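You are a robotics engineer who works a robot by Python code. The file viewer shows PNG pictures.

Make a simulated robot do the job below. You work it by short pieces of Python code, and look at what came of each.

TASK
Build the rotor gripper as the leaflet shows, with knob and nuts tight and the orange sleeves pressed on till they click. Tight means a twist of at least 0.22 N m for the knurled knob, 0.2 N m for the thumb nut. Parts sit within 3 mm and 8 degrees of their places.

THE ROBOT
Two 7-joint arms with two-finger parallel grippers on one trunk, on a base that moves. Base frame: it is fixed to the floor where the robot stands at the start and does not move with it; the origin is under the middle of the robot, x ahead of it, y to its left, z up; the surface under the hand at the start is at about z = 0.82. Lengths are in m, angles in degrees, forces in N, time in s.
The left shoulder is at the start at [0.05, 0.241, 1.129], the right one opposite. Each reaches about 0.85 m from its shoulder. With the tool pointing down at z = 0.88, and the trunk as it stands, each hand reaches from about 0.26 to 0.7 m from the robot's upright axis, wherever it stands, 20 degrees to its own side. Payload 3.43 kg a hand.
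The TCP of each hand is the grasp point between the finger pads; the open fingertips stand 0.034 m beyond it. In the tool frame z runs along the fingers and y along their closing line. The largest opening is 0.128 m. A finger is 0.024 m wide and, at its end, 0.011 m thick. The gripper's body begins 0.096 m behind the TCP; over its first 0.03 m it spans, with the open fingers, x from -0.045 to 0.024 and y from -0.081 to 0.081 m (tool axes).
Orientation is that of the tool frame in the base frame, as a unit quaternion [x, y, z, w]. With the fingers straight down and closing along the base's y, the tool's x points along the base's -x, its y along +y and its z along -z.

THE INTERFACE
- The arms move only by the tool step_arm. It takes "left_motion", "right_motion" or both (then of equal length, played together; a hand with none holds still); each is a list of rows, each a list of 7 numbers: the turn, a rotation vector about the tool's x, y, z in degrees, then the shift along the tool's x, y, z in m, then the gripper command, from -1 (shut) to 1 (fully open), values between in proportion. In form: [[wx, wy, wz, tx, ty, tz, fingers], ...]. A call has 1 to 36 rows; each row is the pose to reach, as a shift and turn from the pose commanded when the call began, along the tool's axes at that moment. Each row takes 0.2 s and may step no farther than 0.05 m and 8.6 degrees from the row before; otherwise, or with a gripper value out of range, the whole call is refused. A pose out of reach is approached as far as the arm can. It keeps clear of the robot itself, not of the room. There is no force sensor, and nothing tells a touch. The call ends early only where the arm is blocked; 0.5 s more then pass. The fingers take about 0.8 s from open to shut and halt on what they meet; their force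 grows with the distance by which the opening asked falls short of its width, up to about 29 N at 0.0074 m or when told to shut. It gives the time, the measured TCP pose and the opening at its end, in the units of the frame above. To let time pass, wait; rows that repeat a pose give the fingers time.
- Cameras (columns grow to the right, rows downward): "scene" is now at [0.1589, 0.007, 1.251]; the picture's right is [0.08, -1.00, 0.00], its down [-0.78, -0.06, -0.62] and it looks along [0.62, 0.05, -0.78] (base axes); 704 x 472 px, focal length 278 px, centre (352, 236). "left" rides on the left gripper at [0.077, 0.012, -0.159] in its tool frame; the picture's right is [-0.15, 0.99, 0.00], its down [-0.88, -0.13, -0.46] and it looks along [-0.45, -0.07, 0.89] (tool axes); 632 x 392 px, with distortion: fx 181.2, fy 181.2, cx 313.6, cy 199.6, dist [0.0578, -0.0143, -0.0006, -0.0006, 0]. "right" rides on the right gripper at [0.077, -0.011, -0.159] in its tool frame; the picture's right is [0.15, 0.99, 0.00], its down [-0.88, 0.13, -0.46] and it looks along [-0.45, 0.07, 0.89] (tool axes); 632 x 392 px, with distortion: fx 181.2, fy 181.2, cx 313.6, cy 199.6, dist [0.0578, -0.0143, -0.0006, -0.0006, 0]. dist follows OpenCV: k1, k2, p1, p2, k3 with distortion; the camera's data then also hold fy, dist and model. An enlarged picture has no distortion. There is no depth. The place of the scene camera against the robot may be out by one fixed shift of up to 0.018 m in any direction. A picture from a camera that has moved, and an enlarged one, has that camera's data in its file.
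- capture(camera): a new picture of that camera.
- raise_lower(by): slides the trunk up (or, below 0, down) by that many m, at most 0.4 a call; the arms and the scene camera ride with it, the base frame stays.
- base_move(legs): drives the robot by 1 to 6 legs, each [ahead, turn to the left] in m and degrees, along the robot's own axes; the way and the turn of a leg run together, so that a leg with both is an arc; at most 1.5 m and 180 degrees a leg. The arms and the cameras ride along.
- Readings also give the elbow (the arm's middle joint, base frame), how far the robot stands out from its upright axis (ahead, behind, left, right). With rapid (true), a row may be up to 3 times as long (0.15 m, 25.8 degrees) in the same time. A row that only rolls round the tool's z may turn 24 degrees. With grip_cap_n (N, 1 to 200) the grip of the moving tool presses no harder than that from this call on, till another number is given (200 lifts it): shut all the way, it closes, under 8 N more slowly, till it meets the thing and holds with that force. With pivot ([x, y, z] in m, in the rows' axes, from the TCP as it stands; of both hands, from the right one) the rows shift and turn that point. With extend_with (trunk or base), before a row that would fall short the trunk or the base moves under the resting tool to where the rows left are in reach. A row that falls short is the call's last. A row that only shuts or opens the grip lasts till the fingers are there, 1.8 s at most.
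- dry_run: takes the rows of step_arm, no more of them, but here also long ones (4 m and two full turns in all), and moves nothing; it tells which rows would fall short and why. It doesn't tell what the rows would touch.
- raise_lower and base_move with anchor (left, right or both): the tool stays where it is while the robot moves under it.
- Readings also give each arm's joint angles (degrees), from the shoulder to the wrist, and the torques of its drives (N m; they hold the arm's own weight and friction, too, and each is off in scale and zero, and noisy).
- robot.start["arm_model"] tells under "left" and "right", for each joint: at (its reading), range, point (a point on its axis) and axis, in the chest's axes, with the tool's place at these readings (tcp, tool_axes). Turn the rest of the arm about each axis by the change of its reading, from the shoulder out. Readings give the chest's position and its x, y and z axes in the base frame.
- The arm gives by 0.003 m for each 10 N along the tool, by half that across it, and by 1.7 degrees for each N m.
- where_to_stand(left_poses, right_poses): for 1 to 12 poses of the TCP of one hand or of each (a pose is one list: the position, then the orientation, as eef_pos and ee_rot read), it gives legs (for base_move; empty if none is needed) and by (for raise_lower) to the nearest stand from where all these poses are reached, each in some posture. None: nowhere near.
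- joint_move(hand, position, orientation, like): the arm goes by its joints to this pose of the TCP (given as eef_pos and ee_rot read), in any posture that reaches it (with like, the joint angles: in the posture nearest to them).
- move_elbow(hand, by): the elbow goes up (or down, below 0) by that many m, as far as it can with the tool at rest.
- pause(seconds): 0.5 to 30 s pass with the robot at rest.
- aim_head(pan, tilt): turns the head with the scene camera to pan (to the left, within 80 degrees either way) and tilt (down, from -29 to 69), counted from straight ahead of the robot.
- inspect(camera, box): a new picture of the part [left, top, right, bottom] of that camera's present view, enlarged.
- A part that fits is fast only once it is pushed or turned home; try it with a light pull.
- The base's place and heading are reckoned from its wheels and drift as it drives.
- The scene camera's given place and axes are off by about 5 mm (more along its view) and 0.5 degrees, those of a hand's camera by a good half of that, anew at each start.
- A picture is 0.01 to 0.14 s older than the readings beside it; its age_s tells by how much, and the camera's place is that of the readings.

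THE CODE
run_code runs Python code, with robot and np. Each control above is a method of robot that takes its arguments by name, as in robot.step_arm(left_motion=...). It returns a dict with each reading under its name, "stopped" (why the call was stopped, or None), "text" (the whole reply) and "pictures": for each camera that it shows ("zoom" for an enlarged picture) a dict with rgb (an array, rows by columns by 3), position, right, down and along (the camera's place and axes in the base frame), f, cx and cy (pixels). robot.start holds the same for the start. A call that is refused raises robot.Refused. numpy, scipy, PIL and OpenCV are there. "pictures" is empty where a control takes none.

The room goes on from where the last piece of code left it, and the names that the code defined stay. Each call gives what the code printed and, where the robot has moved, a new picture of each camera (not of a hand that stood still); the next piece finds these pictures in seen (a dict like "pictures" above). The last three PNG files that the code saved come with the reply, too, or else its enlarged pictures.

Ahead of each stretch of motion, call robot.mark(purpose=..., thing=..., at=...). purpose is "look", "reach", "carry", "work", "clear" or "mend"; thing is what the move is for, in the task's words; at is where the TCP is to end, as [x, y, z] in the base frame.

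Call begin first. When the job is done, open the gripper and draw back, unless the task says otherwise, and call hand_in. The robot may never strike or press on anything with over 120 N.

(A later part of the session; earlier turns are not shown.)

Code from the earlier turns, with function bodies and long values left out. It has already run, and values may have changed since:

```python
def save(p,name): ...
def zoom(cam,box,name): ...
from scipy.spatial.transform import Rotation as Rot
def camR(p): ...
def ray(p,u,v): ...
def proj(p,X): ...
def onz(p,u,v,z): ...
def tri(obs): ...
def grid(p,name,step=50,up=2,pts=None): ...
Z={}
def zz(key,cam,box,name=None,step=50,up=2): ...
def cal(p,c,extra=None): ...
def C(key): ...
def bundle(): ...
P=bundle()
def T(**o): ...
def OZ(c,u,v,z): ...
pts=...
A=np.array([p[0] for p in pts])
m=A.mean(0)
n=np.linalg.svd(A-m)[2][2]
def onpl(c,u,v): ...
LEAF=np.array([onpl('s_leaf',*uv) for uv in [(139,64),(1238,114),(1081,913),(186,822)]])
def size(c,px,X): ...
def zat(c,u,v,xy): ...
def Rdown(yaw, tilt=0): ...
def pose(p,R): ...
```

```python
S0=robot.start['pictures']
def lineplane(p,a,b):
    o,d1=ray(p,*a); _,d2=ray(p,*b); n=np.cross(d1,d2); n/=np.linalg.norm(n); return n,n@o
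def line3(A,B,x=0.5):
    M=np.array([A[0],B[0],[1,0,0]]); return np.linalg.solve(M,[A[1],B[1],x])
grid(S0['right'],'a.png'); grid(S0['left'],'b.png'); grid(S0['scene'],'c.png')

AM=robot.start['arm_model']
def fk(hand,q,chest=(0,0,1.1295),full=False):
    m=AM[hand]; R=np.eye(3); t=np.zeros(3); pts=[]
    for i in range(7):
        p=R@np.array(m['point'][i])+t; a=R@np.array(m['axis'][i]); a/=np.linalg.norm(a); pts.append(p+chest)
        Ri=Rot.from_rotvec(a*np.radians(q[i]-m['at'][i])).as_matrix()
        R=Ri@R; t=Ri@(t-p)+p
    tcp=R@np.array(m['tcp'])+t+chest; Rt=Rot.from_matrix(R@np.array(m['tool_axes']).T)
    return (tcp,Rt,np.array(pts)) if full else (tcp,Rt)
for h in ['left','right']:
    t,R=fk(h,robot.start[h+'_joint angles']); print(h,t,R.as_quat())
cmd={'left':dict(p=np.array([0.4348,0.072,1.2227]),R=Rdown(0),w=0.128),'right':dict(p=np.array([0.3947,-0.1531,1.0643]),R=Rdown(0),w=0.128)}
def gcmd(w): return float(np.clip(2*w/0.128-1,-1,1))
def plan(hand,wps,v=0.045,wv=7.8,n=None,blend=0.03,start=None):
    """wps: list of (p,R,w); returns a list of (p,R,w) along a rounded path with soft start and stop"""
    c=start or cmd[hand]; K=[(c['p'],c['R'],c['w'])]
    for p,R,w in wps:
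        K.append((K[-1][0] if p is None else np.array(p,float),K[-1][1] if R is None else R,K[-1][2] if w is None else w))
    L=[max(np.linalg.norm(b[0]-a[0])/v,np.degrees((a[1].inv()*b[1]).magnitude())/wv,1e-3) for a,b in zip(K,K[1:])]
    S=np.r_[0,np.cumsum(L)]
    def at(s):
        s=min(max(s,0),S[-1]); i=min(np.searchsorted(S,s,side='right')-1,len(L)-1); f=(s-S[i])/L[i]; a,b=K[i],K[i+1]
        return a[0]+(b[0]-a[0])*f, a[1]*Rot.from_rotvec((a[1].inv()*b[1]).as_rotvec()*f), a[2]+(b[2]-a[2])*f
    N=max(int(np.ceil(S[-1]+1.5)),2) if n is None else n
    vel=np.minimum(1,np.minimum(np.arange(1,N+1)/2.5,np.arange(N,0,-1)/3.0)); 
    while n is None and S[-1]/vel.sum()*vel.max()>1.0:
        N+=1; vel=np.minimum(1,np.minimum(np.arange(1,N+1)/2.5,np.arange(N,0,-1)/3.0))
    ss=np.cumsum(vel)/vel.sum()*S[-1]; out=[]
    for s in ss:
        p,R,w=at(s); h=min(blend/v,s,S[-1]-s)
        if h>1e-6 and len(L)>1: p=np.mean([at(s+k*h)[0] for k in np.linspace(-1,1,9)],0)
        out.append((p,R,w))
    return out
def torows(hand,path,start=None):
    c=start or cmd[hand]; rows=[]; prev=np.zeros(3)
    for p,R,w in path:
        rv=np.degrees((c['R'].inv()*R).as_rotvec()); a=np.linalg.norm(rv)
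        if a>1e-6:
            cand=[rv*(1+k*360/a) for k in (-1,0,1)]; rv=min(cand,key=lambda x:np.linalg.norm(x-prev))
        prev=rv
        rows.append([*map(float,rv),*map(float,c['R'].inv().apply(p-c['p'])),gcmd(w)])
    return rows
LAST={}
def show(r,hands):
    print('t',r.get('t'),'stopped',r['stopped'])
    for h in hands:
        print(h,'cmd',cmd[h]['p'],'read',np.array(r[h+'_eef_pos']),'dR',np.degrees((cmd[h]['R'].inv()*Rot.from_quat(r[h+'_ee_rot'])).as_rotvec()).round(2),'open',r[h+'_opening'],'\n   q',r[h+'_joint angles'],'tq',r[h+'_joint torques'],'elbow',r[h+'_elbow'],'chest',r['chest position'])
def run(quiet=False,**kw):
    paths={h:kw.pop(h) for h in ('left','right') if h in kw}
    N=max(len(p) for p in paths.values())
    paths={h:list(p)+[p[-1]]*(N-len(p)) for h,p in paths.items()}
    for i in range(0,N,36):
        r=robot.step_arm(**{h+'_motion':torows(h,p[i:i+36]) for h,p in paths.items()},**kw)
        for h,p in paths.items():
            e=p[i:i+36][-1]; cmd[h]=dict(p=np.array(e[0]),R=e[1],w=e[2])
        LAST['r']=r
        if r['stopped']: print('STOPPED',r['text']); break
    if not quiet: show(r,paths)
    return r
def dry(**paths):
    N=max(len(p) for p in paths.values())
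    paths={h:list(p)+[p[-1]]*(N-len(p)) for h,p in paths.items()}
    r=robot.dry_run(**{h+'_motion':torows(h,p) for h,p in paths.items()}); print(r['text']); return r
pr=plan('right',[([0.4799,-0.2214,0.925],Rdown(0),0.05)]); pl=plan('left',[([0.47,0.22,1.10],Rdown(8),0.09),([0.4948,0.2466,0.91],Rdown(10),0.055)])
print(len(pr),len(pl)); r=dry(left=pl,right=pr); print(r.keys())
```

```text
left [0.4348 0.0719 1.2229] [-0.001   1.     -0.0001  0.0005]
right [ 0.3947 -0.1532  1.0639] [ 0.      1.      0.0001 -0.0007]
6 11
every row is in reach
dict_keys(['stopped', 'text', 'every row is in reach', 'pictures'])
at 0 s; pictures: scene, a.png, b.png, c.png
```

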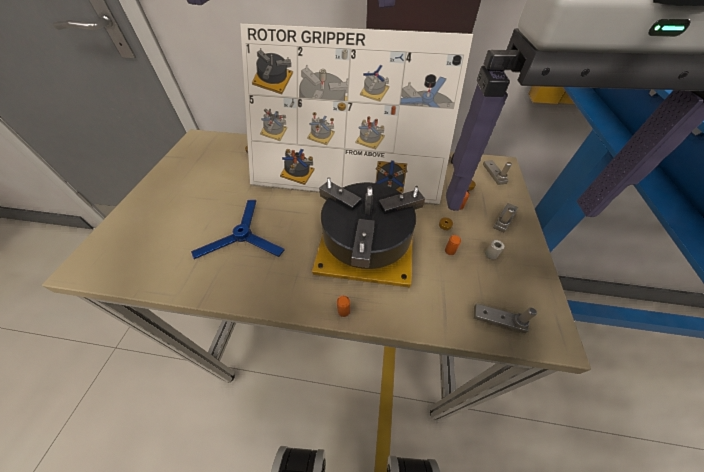

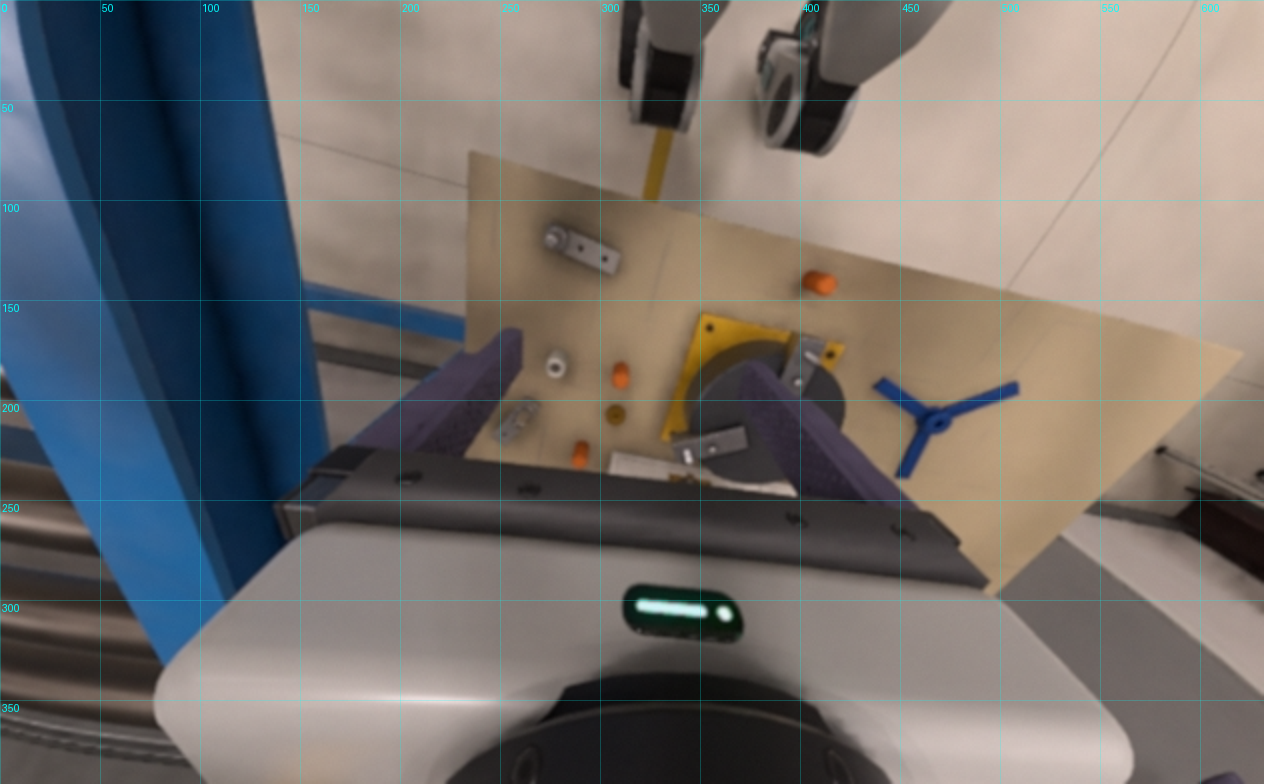

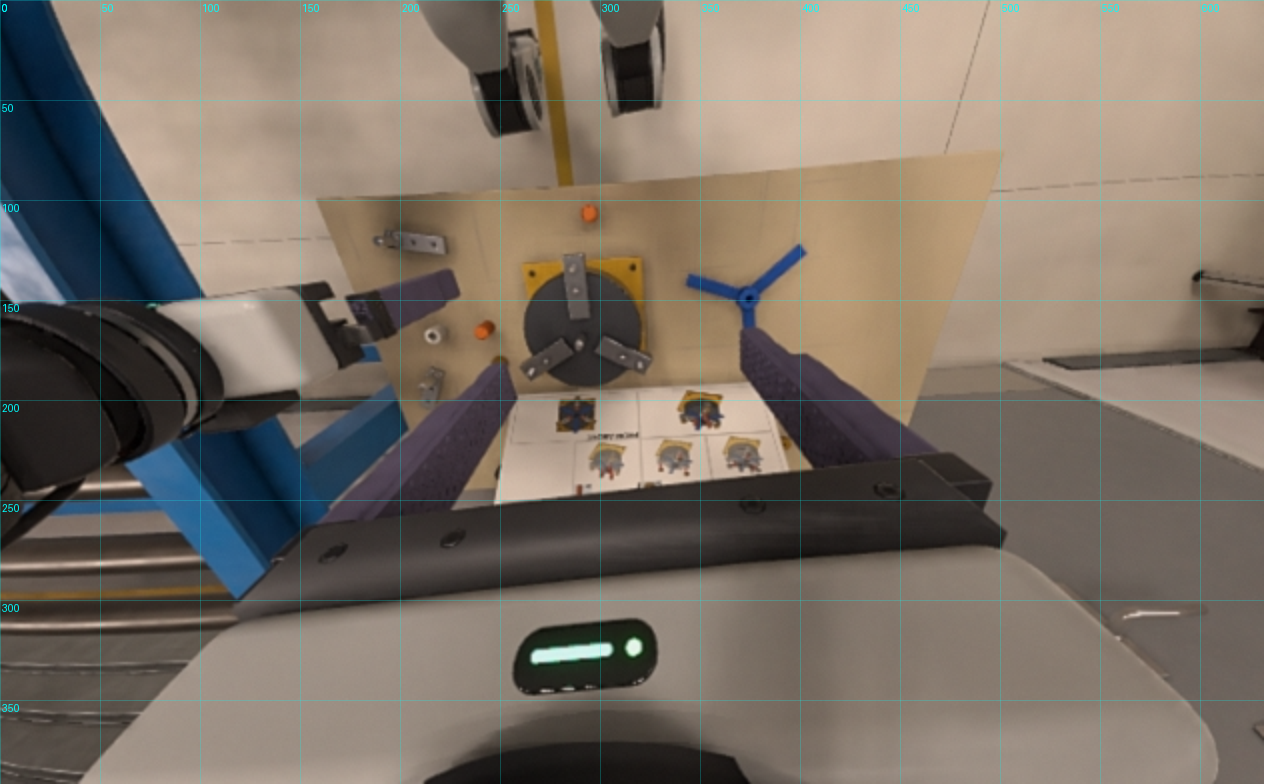

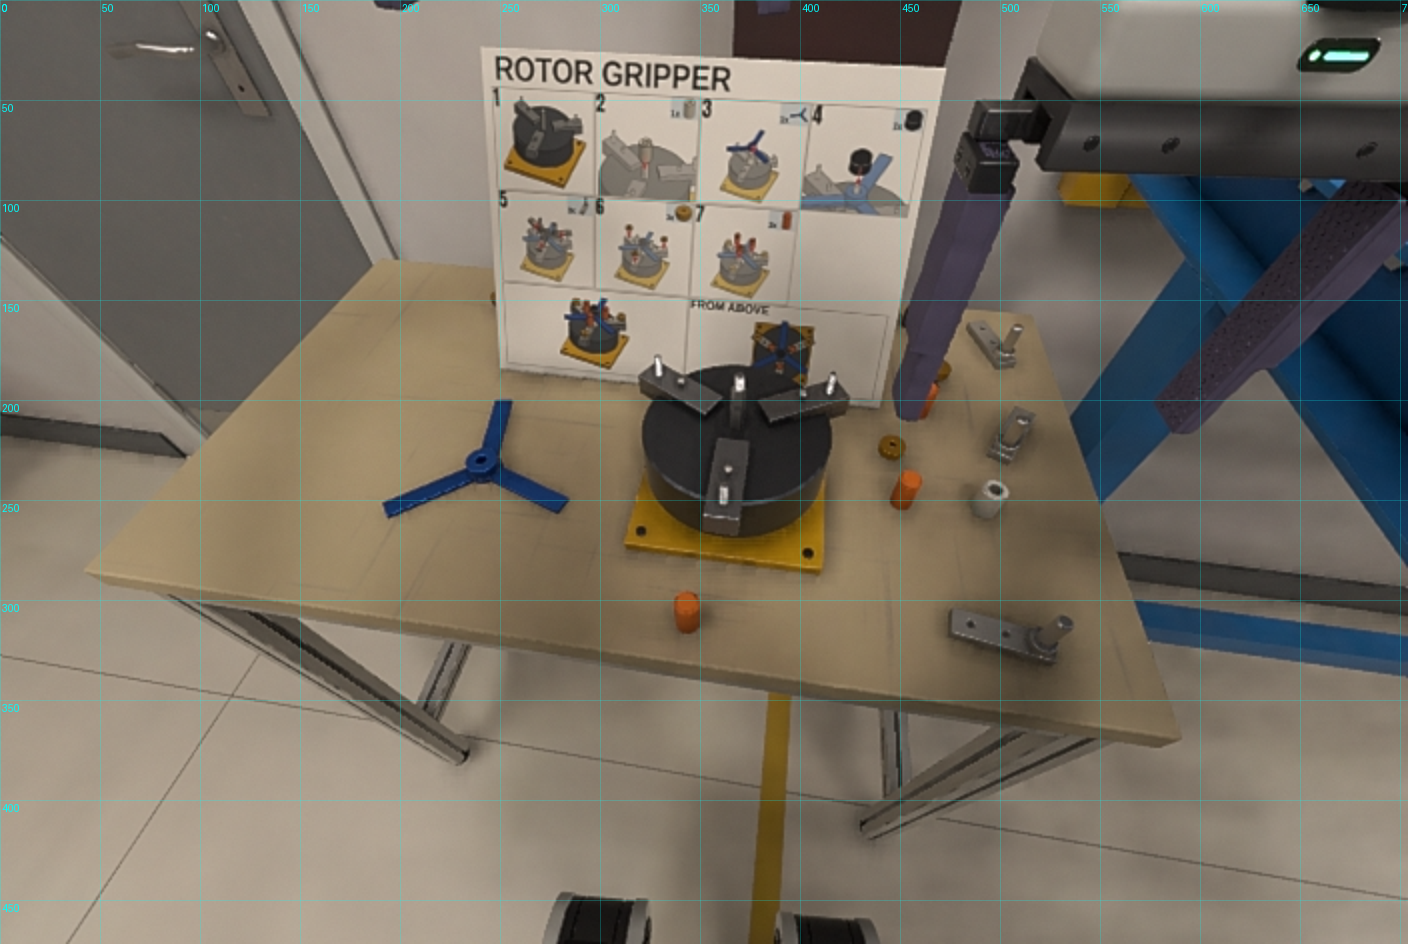

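```python
Rr=cal(S0['right'],'r'); Ll=cal(S0['left'],'l')
h=lambda a:(a[0]/2,a[1]/2)
for nm,a,b in [('near top',((20,0),(235,600)),((0,185),(268,565))),('far top',((0,385),(165,662)),((130,465),(238,598))),('low',((252,0),(330,450)),((45,0),(200,295)))]:
    A=lineplane(Rr,h(a[0]),h(a[1])); B=lineplane(Ll,h(b[0]),h(b[1])); print(nm,line3(A,B,0.3),line3(A,B,0.7))
print('wheels',onz(cal(S0['scene'],'s'),300,447,0.08))
```

```text
near top [ 0.3    -0.4038  1.0352] [ 0.7    -0.3797  1.0763]
far top [0.3    0.2977 1.5058] [ 0.7    -0.5459  1.0123]
low [ 0.3    -0.3602  0.9743] [ 0.7    -0.391   0.9785]
wheels [0.1884 0.19   0.08  ]
at 0 s; pictures: none, as the robot has not moved
```

```python
Ss=cal(S0['scene'],'s')
Sx=lineplane(Ss,h((1130,175)),h((1408,565)))
A=lineplane(Rr,h((252,0)),h((330,450))); B=lineplane(Ll,h((45,0)),h((200,295)))
print(line3(Sx,A,.3),line3(Sx,A,.7),line3(Sx,B,.3),line3(Sx,B,.7))
print(Sx,A,B)
for nm,a in [('near top',((20,0),(235,600))),('far top',((0,385),(165,662)))]:
    n_,d_=lineplane(Rr,h(a[0]),h(a[1])); print(nm,n_,d_)
zz('s_conv','scene',[520,60,704,330],'a.png')
zz('r_conv','right',[0,0,260,392],'b.png')
```

```text
[ 0.3    -0.371   0.9602] [ 0.7    -0.4031  0.9627] [ 0.3    -0.4021  0.9367] [ 0.7    -0.4379  0.9364]
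(array([ 0.0534,  0.6029, -0.796 ]), np.float64(-0.9720065566177325)) (array([-0.0673, -0.7907,  0.6086]), np.float64(0.8575038818070118)) (array([-0.0592, -0.667 ,  0.7427]), np.float64(0.9461184577301125))
near top [-0.0421 -0.628   0.777 ] 1.0454103988082972
far top [-0.0264 -0.514   0.8574] 1.1300683845603805
at 0 s; pictures: a.png, b.png
```

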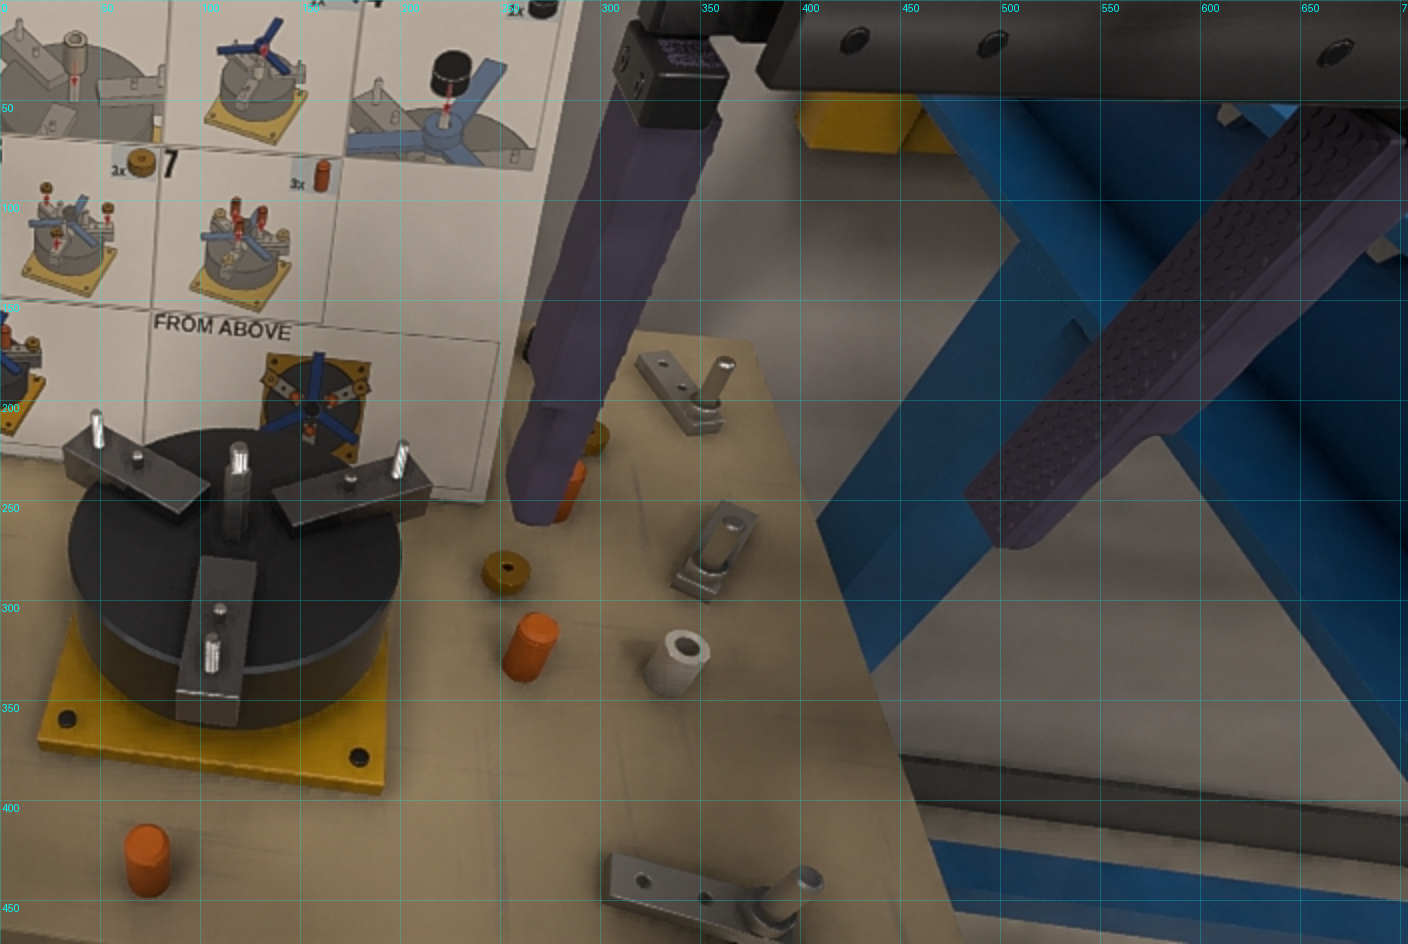

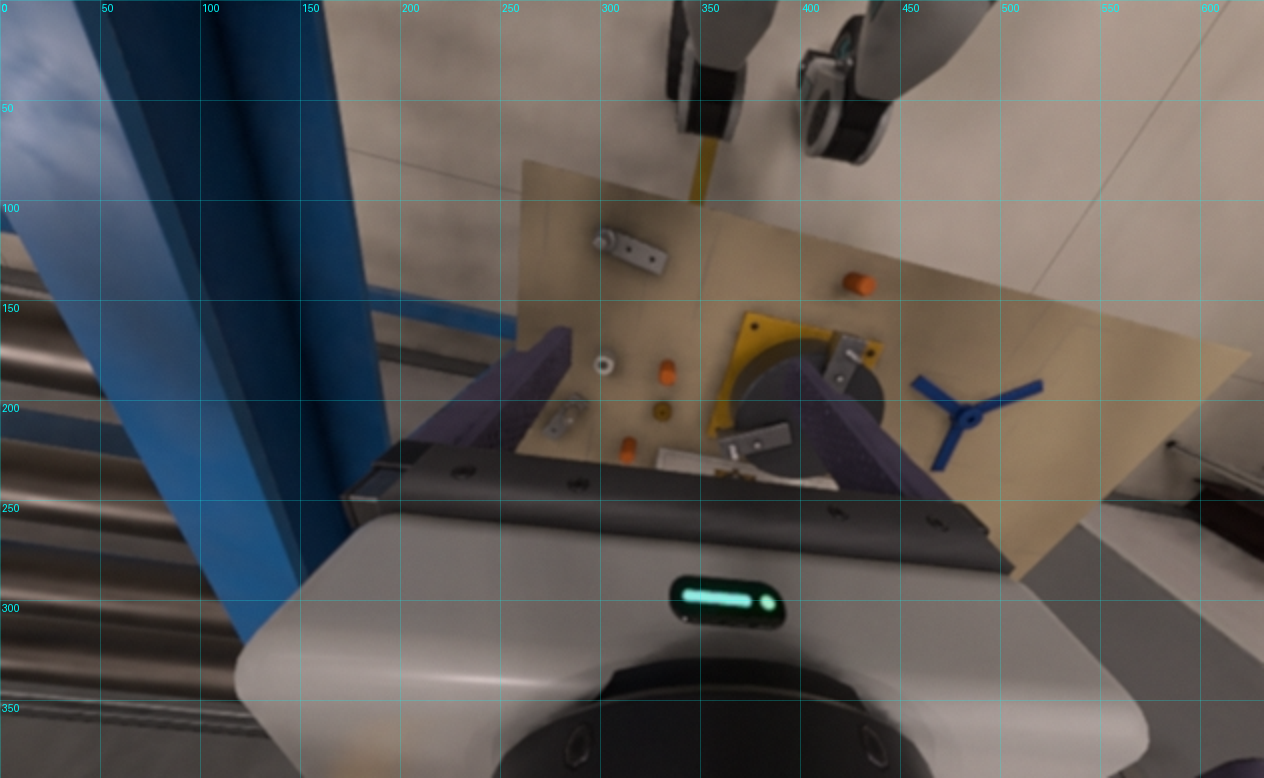

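```python
def ik(hand,q,p,R,chest=(0,0,1.1295),iters=30,ez=None):
    q=np.array(q,float); lo,hi=np.array(AM[hand]['range']).T
    def f(q):
        t,Rt,pts=fk(hand,q,np.array(chest),True); e=np.r_[t-p,0.3*(Rt*R.inv()).as_rotvec()]
        return e if ez is None else np.r_[e,0.3*(pts[3][2]-ez)]
    for _ in range(iters):
        e=f(q)
        if np.linalg.norm(e)<1e-5: break
        J=np.array([(f(q+0.01*np.eye(7)[i])-e)/0.01 for i in range(7)]).T
        dq=-J.T@np.linalg.solve(J@J.T+1e-9*np.eye(len(e)),e); dq*=min(1,10/np.abs(dq).max())
        q=np.clip(q+dq,lo,hi)
    return q,np.linalg.norm(f(q)[:6])
def simpath(hand,path,q=None,chest=(0,0,1.1295),every=1):
    q=LAST.get('r',robot.start)[hand+'_joint angles'] if q is None else q
    for i,(p,R,w) in enumerate(path):
        q,e=ik(hand,q,p,R,chest)
        if i%every==0 or i==len(path)-1: print(i,p,q.round(0),'elbow',fk(hand,q,np.array(chest),True)[2][3].round(3),round(e,4))
    return q
q=simpath('right',plan('right',[([0.4799,-0.2214,0.925],Rdown(0),0.05),([0.4799,-0.2214,0.869],Rdown(0),0.05)]))
for ez in [1.1,1.15,1.2,1.25,1.3]:
    q2,e=ik('right',q,np.array([0.4799,-0.2214,0.869]),Rdown(0),ez=ez); print(ez,q2.round(0),fk('right',q2,np.array([0,0,1.1295]),True)[2][3],e)
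```

```text
0 [ 0.4033 -0.16    1.0502] [ 105.   40.  -79.  107.  108. -106.   71.] elbow [ 0.291 -0.425  1.197] 0.0
1 [ 0.4206 -0.1738  1.022 ] [ 102.   42.  -81.  106.  103. -104.   67.] elbow [ 0.289 -0.433  1.182] 0.0
2 [ 0.4422 -0.1911  0.9867] [  98.   44.  -83.  104.   99. -101.   62.] elbow [ 0.285 -0.441  1.164] 0.0
3 [ 0.4637 -0.2084  0.9515] [ 94.  45. -85. 101.  94. -97.  57.] elbow [ 0.283 -0.446  1.148] 0.0
4 [ 0.4781 -0.2199  0.913 ] [ 90.  45. -87.  98.  91. -93.  53.] elbow [ 0.282 -0.447  1.132] 0.0
5 [ 0.4799 -0.2214  0.8839] [ 88.  45. -88.  98.  88. -90.  53.] elbow [ 0.282 -0.448  1.12 ] 0.0
6 [ 0.4799 -0.2214  0.869 ] [ 86.  45. -89.  98.  87. -88.  53.] elbow [ 0.282 -0.447  1.114] 0.0
1.1 [ 82.  45. -84.  98.  85. -91.  52.] [ 0.281  -0.4468  1.1   ] 1.1332176206139523e-06
1.15 [  96.   45. -103.   98.   93.  -81.   53.] [ 0.2837 -0.4447  1.15  ] 4.864257836431628e-07
1.2 [ 109.   41. -121.   98.  102.  -71.   51.] [ 0.2859 -0.4305  1.2   ] 8.652871201725498e-08
1.25 [ 120.   34. -138.   98.  114.  -60.   47.] [ 0.2874 -0.4012  1.25  ] 2.439317035300111e-08
1.3 [ 130.   22. -147.   99.  132.  -48.   38.] [ 0.285  -0.3491  1.3016] 0.07389601871752502
at 0 s; pictures: none, as the robot has not moved
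```

```python
ch=(0,0,1.2245)
st=dict(cmd['right']); st['p']=st['p']+[0,0,.095]
q=simpath('right',plan('right',[([0.4799,-0.2214,0.925],Rdown(0),0.05),([0.4799,-0.2214,0.869],Rdown(0),0.05)],start=st),chest=ch,every=2)
st2=dict(p=np.array([0.4799,-0.2214,0.869]),R=Rdown(0),w=.02)
q=simpath('right',plan('right',[([0.4799,-0.2,1.03],Rdown(0),0.05),([0.492,0.007,1.02],Rdown(0),0.05)],start=st2),q=q,chest=ch,every=3)
print('anchored')
q,e=ik('right',robot.start['right_joint angles'],cmd['right']['p'],Rdown(0),ch)
q=simpath('right',plan('right',[([0.4799,-0.2214,0.925],Rdown(0),0.05),([0.4799,-0.2214,0.869],Rdown(0),0.05)]),q=q,chest=ch,every=2)
```

```text
0 [ 0.4005 -0.1577  1.1435] [ 105.   40.  -79.  108.  108. -106.   72.] elbow [ 0.292 -0.424  1.292] 0.0
2 [ 0.4264 -0.1785  1.0722] [ 97.  43. -83. 108.  99. -99.  66.] elbow [ 0.287 -0.44   1.256] 0.0
4 [ 0.4552 -0.2016  0.993 ] [ 89.  45. -88. 104.  90. -91.  59.] elbow [ 0.282 -0.447  1.221] 0.0
6 [ 0.4788 -0.2205  0.9124] [ 81.  45. -92.  97.  83. -83.  53.] elbow [ 0.282 -0.444  1.189] 0.0
8 [ 0.4799 -0.2214  0.869 ] [ 77.  43. -94.  94.  80. -78.  52.] elbow [ 0.283 -0.439  1.171] 0.0
0 [ 0.4799 -0.2193  0.8849] [ 79.  44. -93.  95.  81. -80.  52.] elbow [ 0.284 -0.44   1.177] 0.0
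3 [ 0.4799 -0.2044  0.9966] [ 89.  43. -88.  98.  90. -92.  55.] elbow [ 0.291 -0.438  1.223] 0.0
6 [ 0.485  -0.1133  1.0258] [ 92.  28. -87.  91.  92. -95.  63.] elbow [ 0.332 -0.371  1.237] 0.0
9 [ 0.4912 -0.0064  1.0206] [ 92.  10. -87.  78.  91. -94.  68.] elbow [ 0.359 -0.275  1.238] 0.0
10 [0.492 0.007 1.02 ] [ 92.   8. -87.  75.  91. -93.  68.] elbow [ 0.36  -0.262  1.238] 0.0
anchored
0 [ 0.4033 -0.16    1.0502] [ 95.  43. -85. 114.  97. -97.  72.] elbow [ 0.291 -0.436  1.249] 0.0
2 [ 0.4422 -0.1911  0.9867] [ 89.  45. -89. 107.  89. -91.  62.] elbow [ 0.283 -0.446  1.22 ] 0.0
4 [ 0.4781 -0.2199  0.913 ] [ 82.  45. -92.  97.  83. -83.  53.] elbow [ 0.282 -0.444  1.19 ] 0.0
6 [ 0.4799 -0.2214  0.869 ] [ 78.  43. -94.  94.  80. -78.  52.] elbow [ 0.284 -0.439  1.172] 0.0
at 0 s; pictures: none, as the robot has not moved
```

```python
robot.mark(purpose='reach',thing='white spacer (right hand) and blue rotor (left hand)',at=[0.48,-0.2214,0.869])
r=robot.raise_lower(by=0.095); LAST['r']=r
for hnd in cmd: cmd[hnd]['p']=cmd[hnd]['p']+[0,0,0.095]
show(r,cmd)
pl=plan('left',[([0.485,0.235,1.05],Rdown(9),0.07),([0.4948,0.2466,0.91],Rdown(10),0.055)])
pr=plan('right',[([0.475,-0.217,1.0],Rdown(0),0.065),([0.4799,-0.2214,0.925],Rdown(0),0.05)],n=len(pl))
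d=dry(left=pl,right=pr)
if 'every row is in reach' in d['text']: r=run(left=pl,right=pr)
print(r['text'])
```

```text
t 1.7 stopped None
left cmd [0.4348 0.072  1.3177] read [0.4352 0.0724 1.3161] dR [-0.11  0.    0.  ] open 0.1279 
   q [135.3, 13.6, -98.5, 65.9, -49.9, 109.7, -123.7] tq [13.9, 1.53, 3.19, -3.64, -0.05, 0.11, -0.1] elbow [0.2673, 0.2957, 1.4403] chest [-0.0002, 0.0012, 1.2235]
right cmd [ 0.3947 -0.1531  1.1593] read [ 0.3952 -0.1535  1.1573] dR [0.11 0.   0.  ] open 0.1282 
   q [106.3, 38.7, -77.6, 107.1, 109.5, -107.2, 72.9] tq [13.78, -1.6, 5.61, -2.15, 0.16, -0.08, 0.06] elbow [0.2955, -0.4214, 1.2994] chest [-0.0002, 0.0012, 1.2235]
every row is in reach
t 5.0 stopped None
left cmd [0.4948 0.2466 0.91  ] read [0.4949 0.2461 0.9101] dR [ 0.01 -0.11 -0.1 ] open 0.06 
   q [101.0, 41.7, -120.2, 92.4, -82.2, 67.0, -122.9] tq [14.9, -0.44, 4.58, -1.03, -0.11, 0.02, -0.08] elbow [0.2924, 0.4342, 1.2598] chest [-0.0005, 0.0012, 1.2234]
right cmd [ 0.4799 -0.2214  0.925 ] read [ 0.4795 -0.2192  0.9231] dR [-0.23 -0.11  0.11] open 0.0549 
   q [87.5, 44.4, -98.2, 96.9, 87.0, -80.2, 53.0] tq [14.24, 0.22, 5.92, 0.53, -0.02, 0.09, 0.16] elbow [0.2817, -0.4454, 1.2084] chest [-0.0005, 0.0012, 1.2234]
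t: 5.0
left_eef_pos: [0.4949, 0.2461, 0.9101]
left_ee_rot: [-0.088, 0.996, 0.0, 0.001]
left_opening: 0.06
left_joint angles: [101.0, 41.7, -120.2, 92.4, -82.2, 67.0, -122.9]
left_joint torques: [14.9, -0.44, 4.58, -1.03, -0.11, 0.02, -0.08]
left_elbow: [0.2924, 0.4342, 1.2598]
right_eef_pos: [0.4795, -0.2192, 0.9231]
right_ee_rot: [0.001, 1.0, 0.002, 0.001]
right_opening: 0.0549
right_joint angles: [87.5, 44.4, -98.2, 96.9, 87.0, -80.2, 53.0]
right_joint torques: [14.24, 0.22, 5.92, 0.53, -0.02, 0.09, 0.16]
right_elbow: [0.2817, -0.4454, 1.2084]
left joints allow a turn about the tool's z of: [50.0, -300.0]
right joints allow a turn about the tool's z of: [120.0, -220.0]
trunk travel left (down, up): [-0.395, 0.006]
robot x, y, heading: [-0.0014, 0.0023, -0.1]
stands out: [0.543, 0.28, 0.508, 0.51]
chest position: [-0.0005, 0.0012, 1.2234]
chest axes: [[1.0, 0.0, 0.0], [0.0, 1.0, 0.0], [0.0, 0.0, 1.0]]
head pan, tilt: [4.5, 51.3]
at 5 s; pictures: scene, right, left
```

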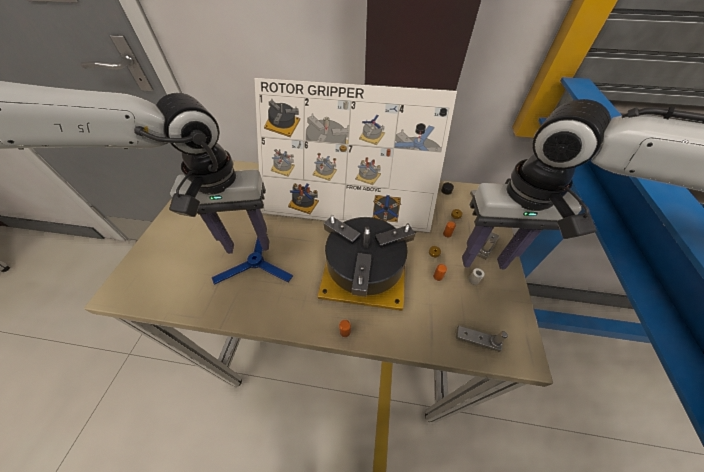

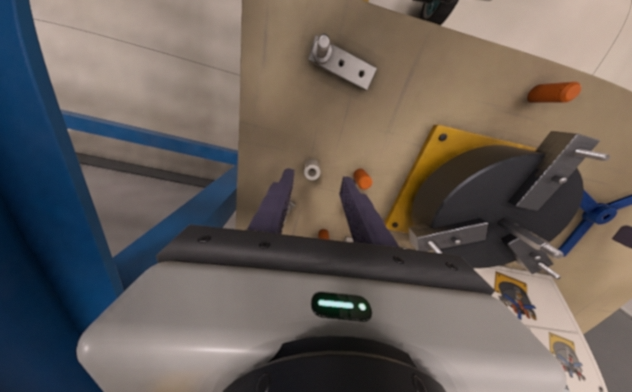

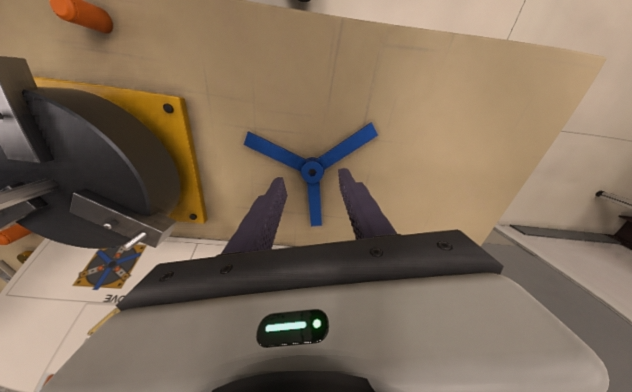

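```python
def zat3(key,cam,X,half,name=None,step=50,up=2):
    """enlarge around the 3D point X; half = half width in px of the plain picture"""
    p=robot.capture(camera=cam); LAST['c']=p; p=p['pictures'][cam]
    u,v=proj(cal(p,cam[0]),np.array(X,float)); H,W=p['rgb'].shape[:2]; hv=half*H/W
    u=np.clip(u,half,W-half); v=np.clip(v,hv,H-hv)
    return zz(key,cam,[u-half,v-hv,u+half,v+hv],name,step,up)
zat3('r1','right',P['spacer']+[0.01,0.005,0],62,'a.png'); print(LAST['c']['text'])
zat3('l1','left',P['rot_c'],85,'b.png')
zat3('s1','scene',[0.6,-0.22,0.85],70,'c.png')
for k in ['r1','l1','s1']: print(k,Z[k]['position'])
```

```text
taken
r1 [ 0.4023 -0.232   1.0818]
l1 [0.4155 0.2427 1.0691]
s1 [0.1589 0.007  1.3455]
at 5 s; pictures: a.png, b.png, c.png
```

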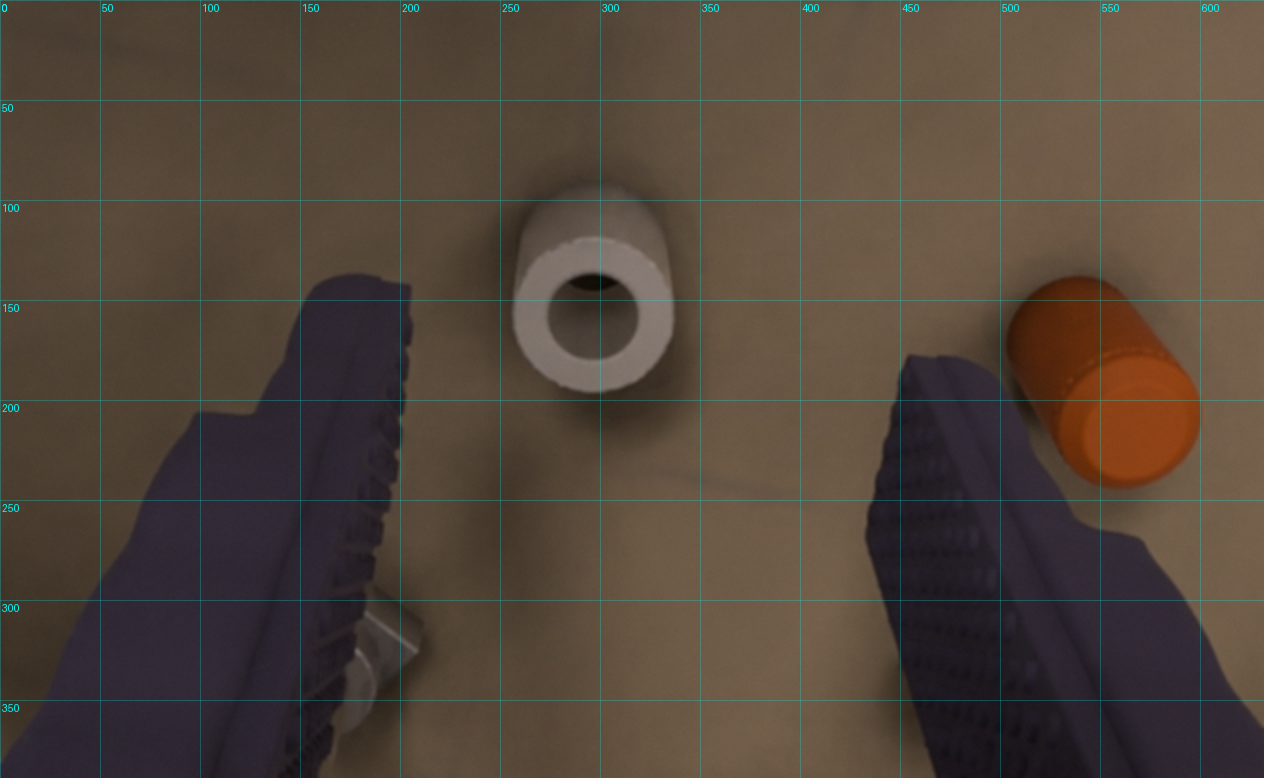

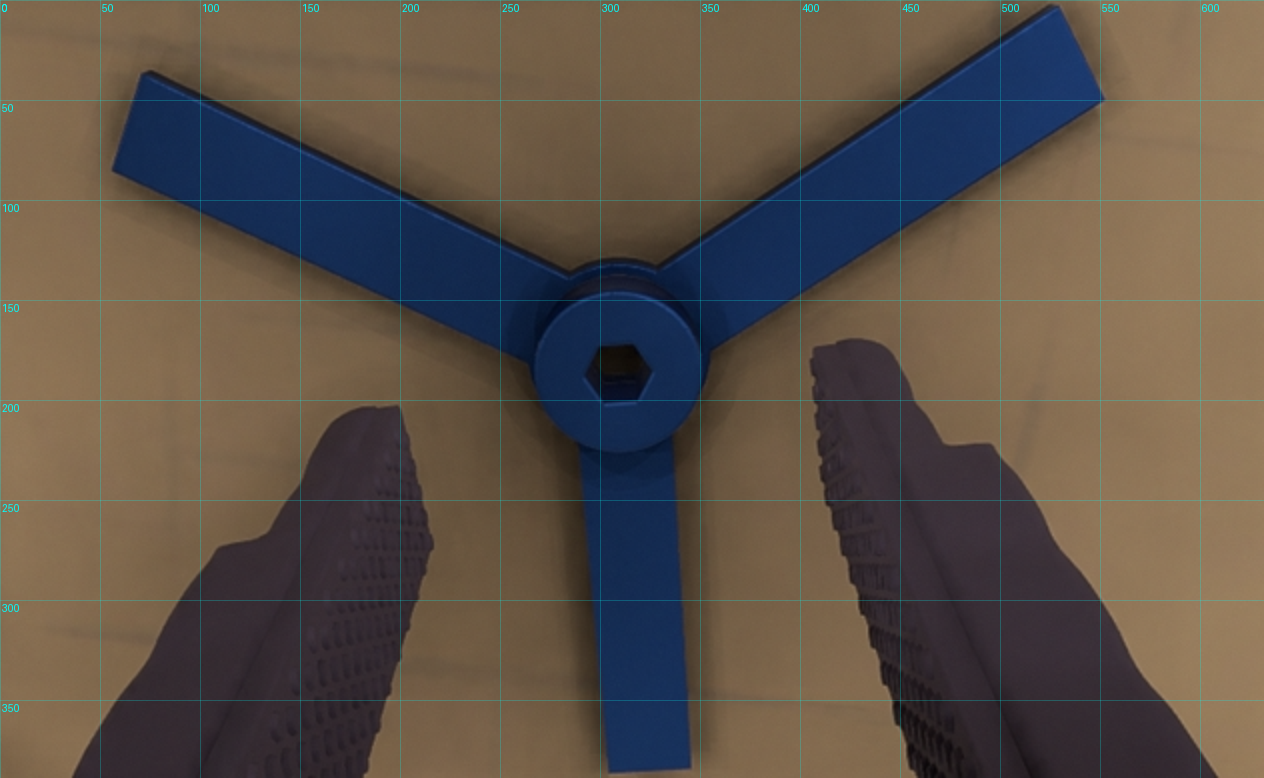

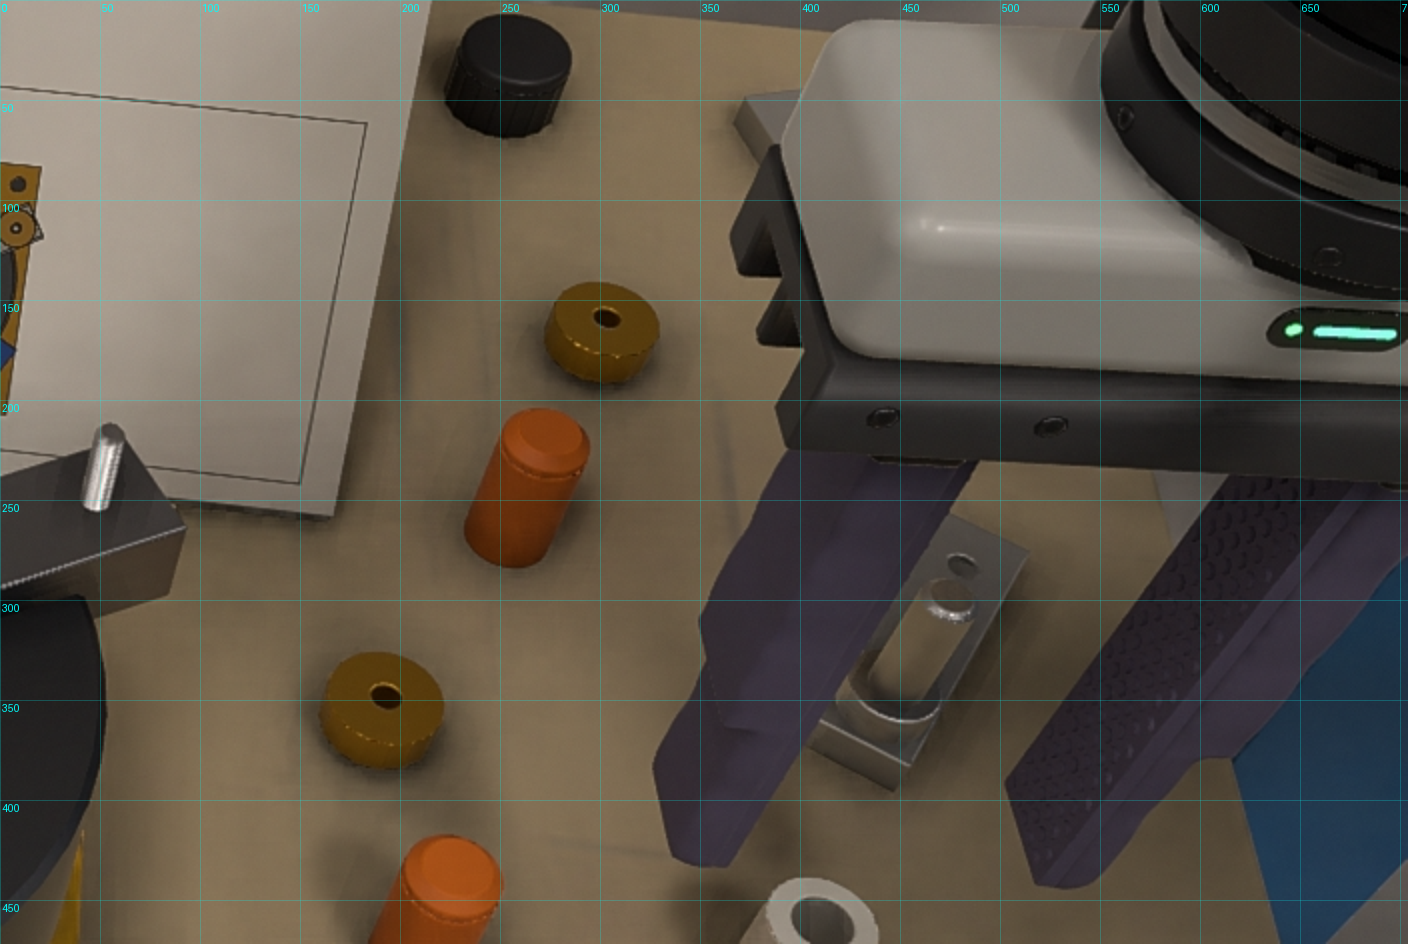

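```python
zat3('r1b','right',P['F_pin']+[0.04,-0.03,0],110,'a.png')
zat3('l1b','left',P['L_pin']+[-0.04,0.04,-0.02],130,'b.png')
zat3('r1c','right',P['jA_h1'],60,'c.png')
```

```text
at 5 s; pictures: a.png, b.png, c.png
```

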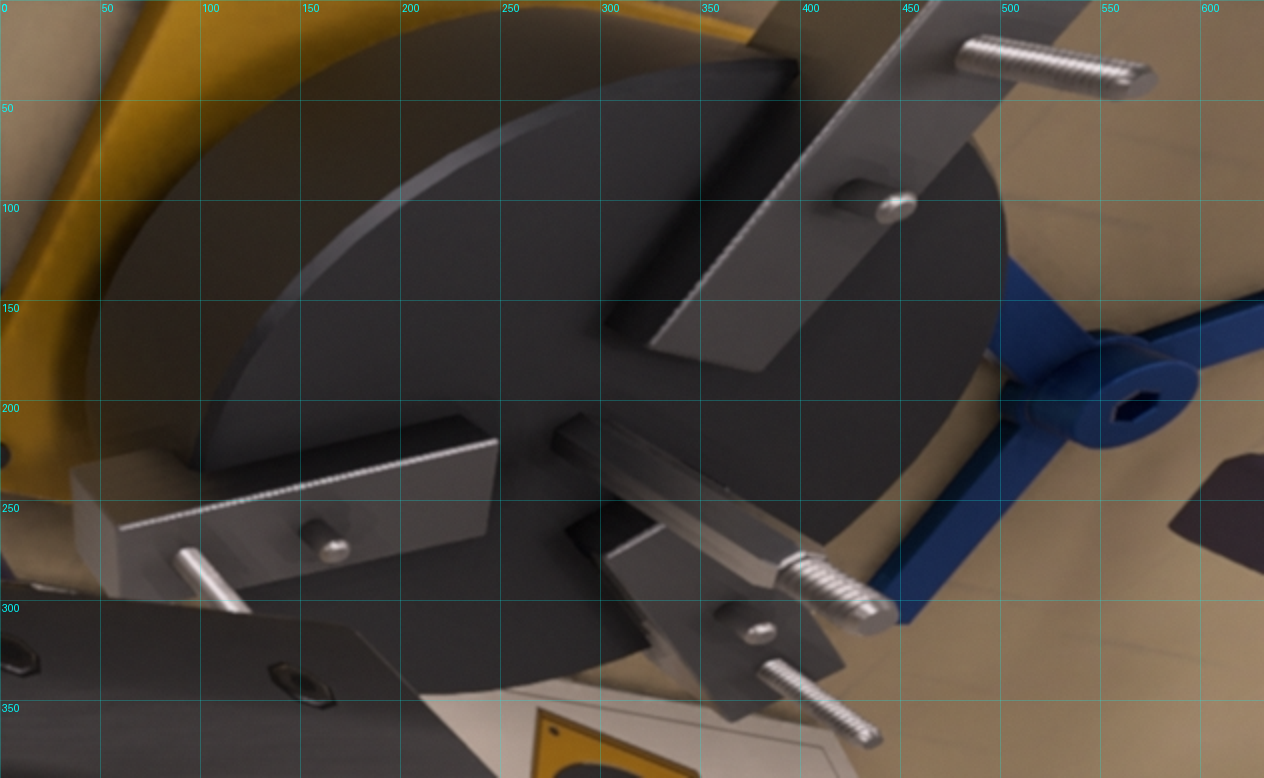

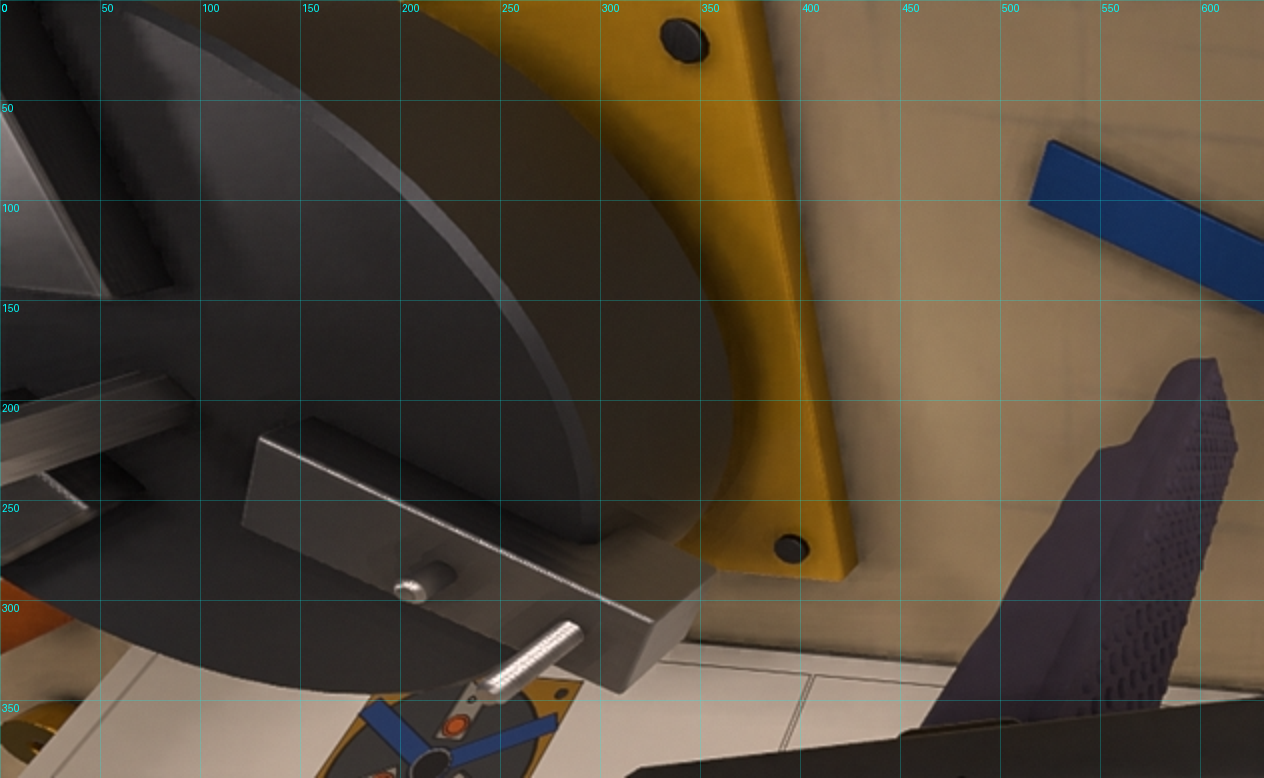

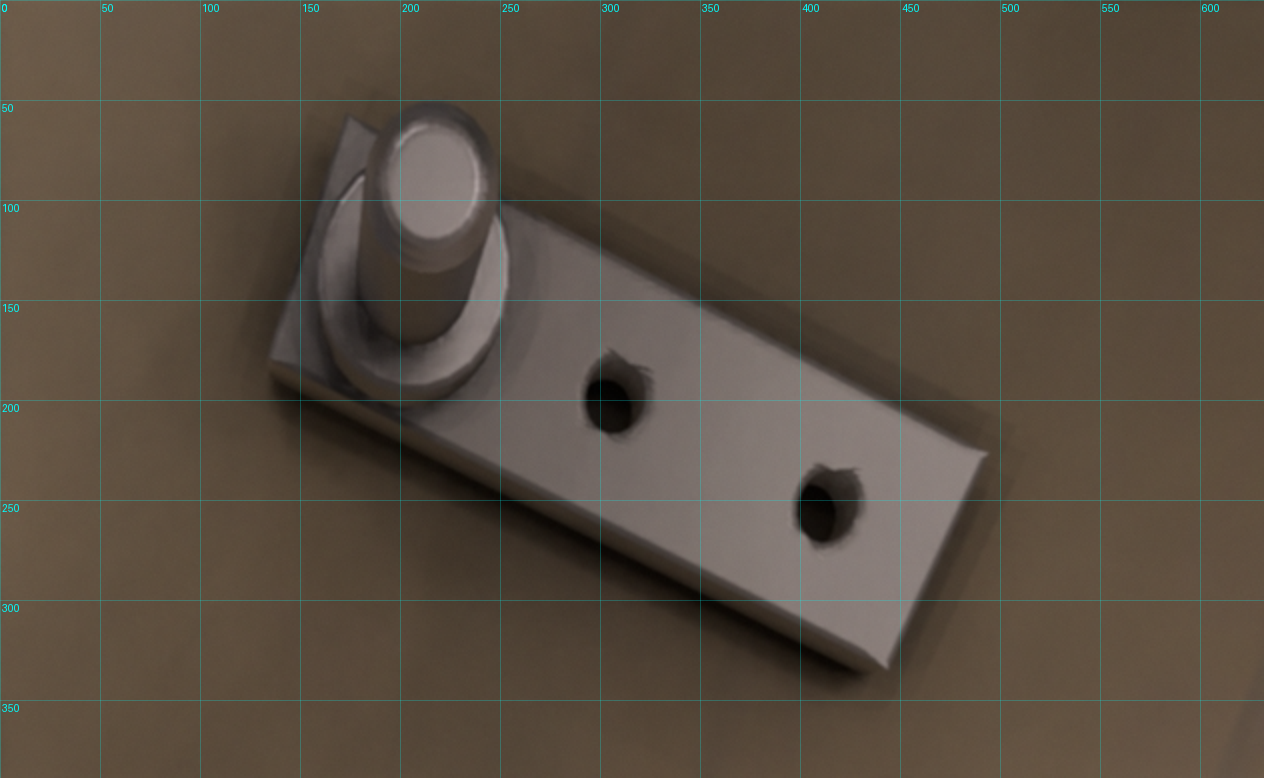

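```python
zat3('s1b','scene',[0.47,0.007,0.9],70,'a.png')
zat3('s1c','scene',[0.49,0.2466,0.86],65,'b.png')
zat3('s1d','scene',[0.42,-0.22,0.85],75,'c.png')
```

```text
at 5 s; pictures: a.png, b.png, c.png
```

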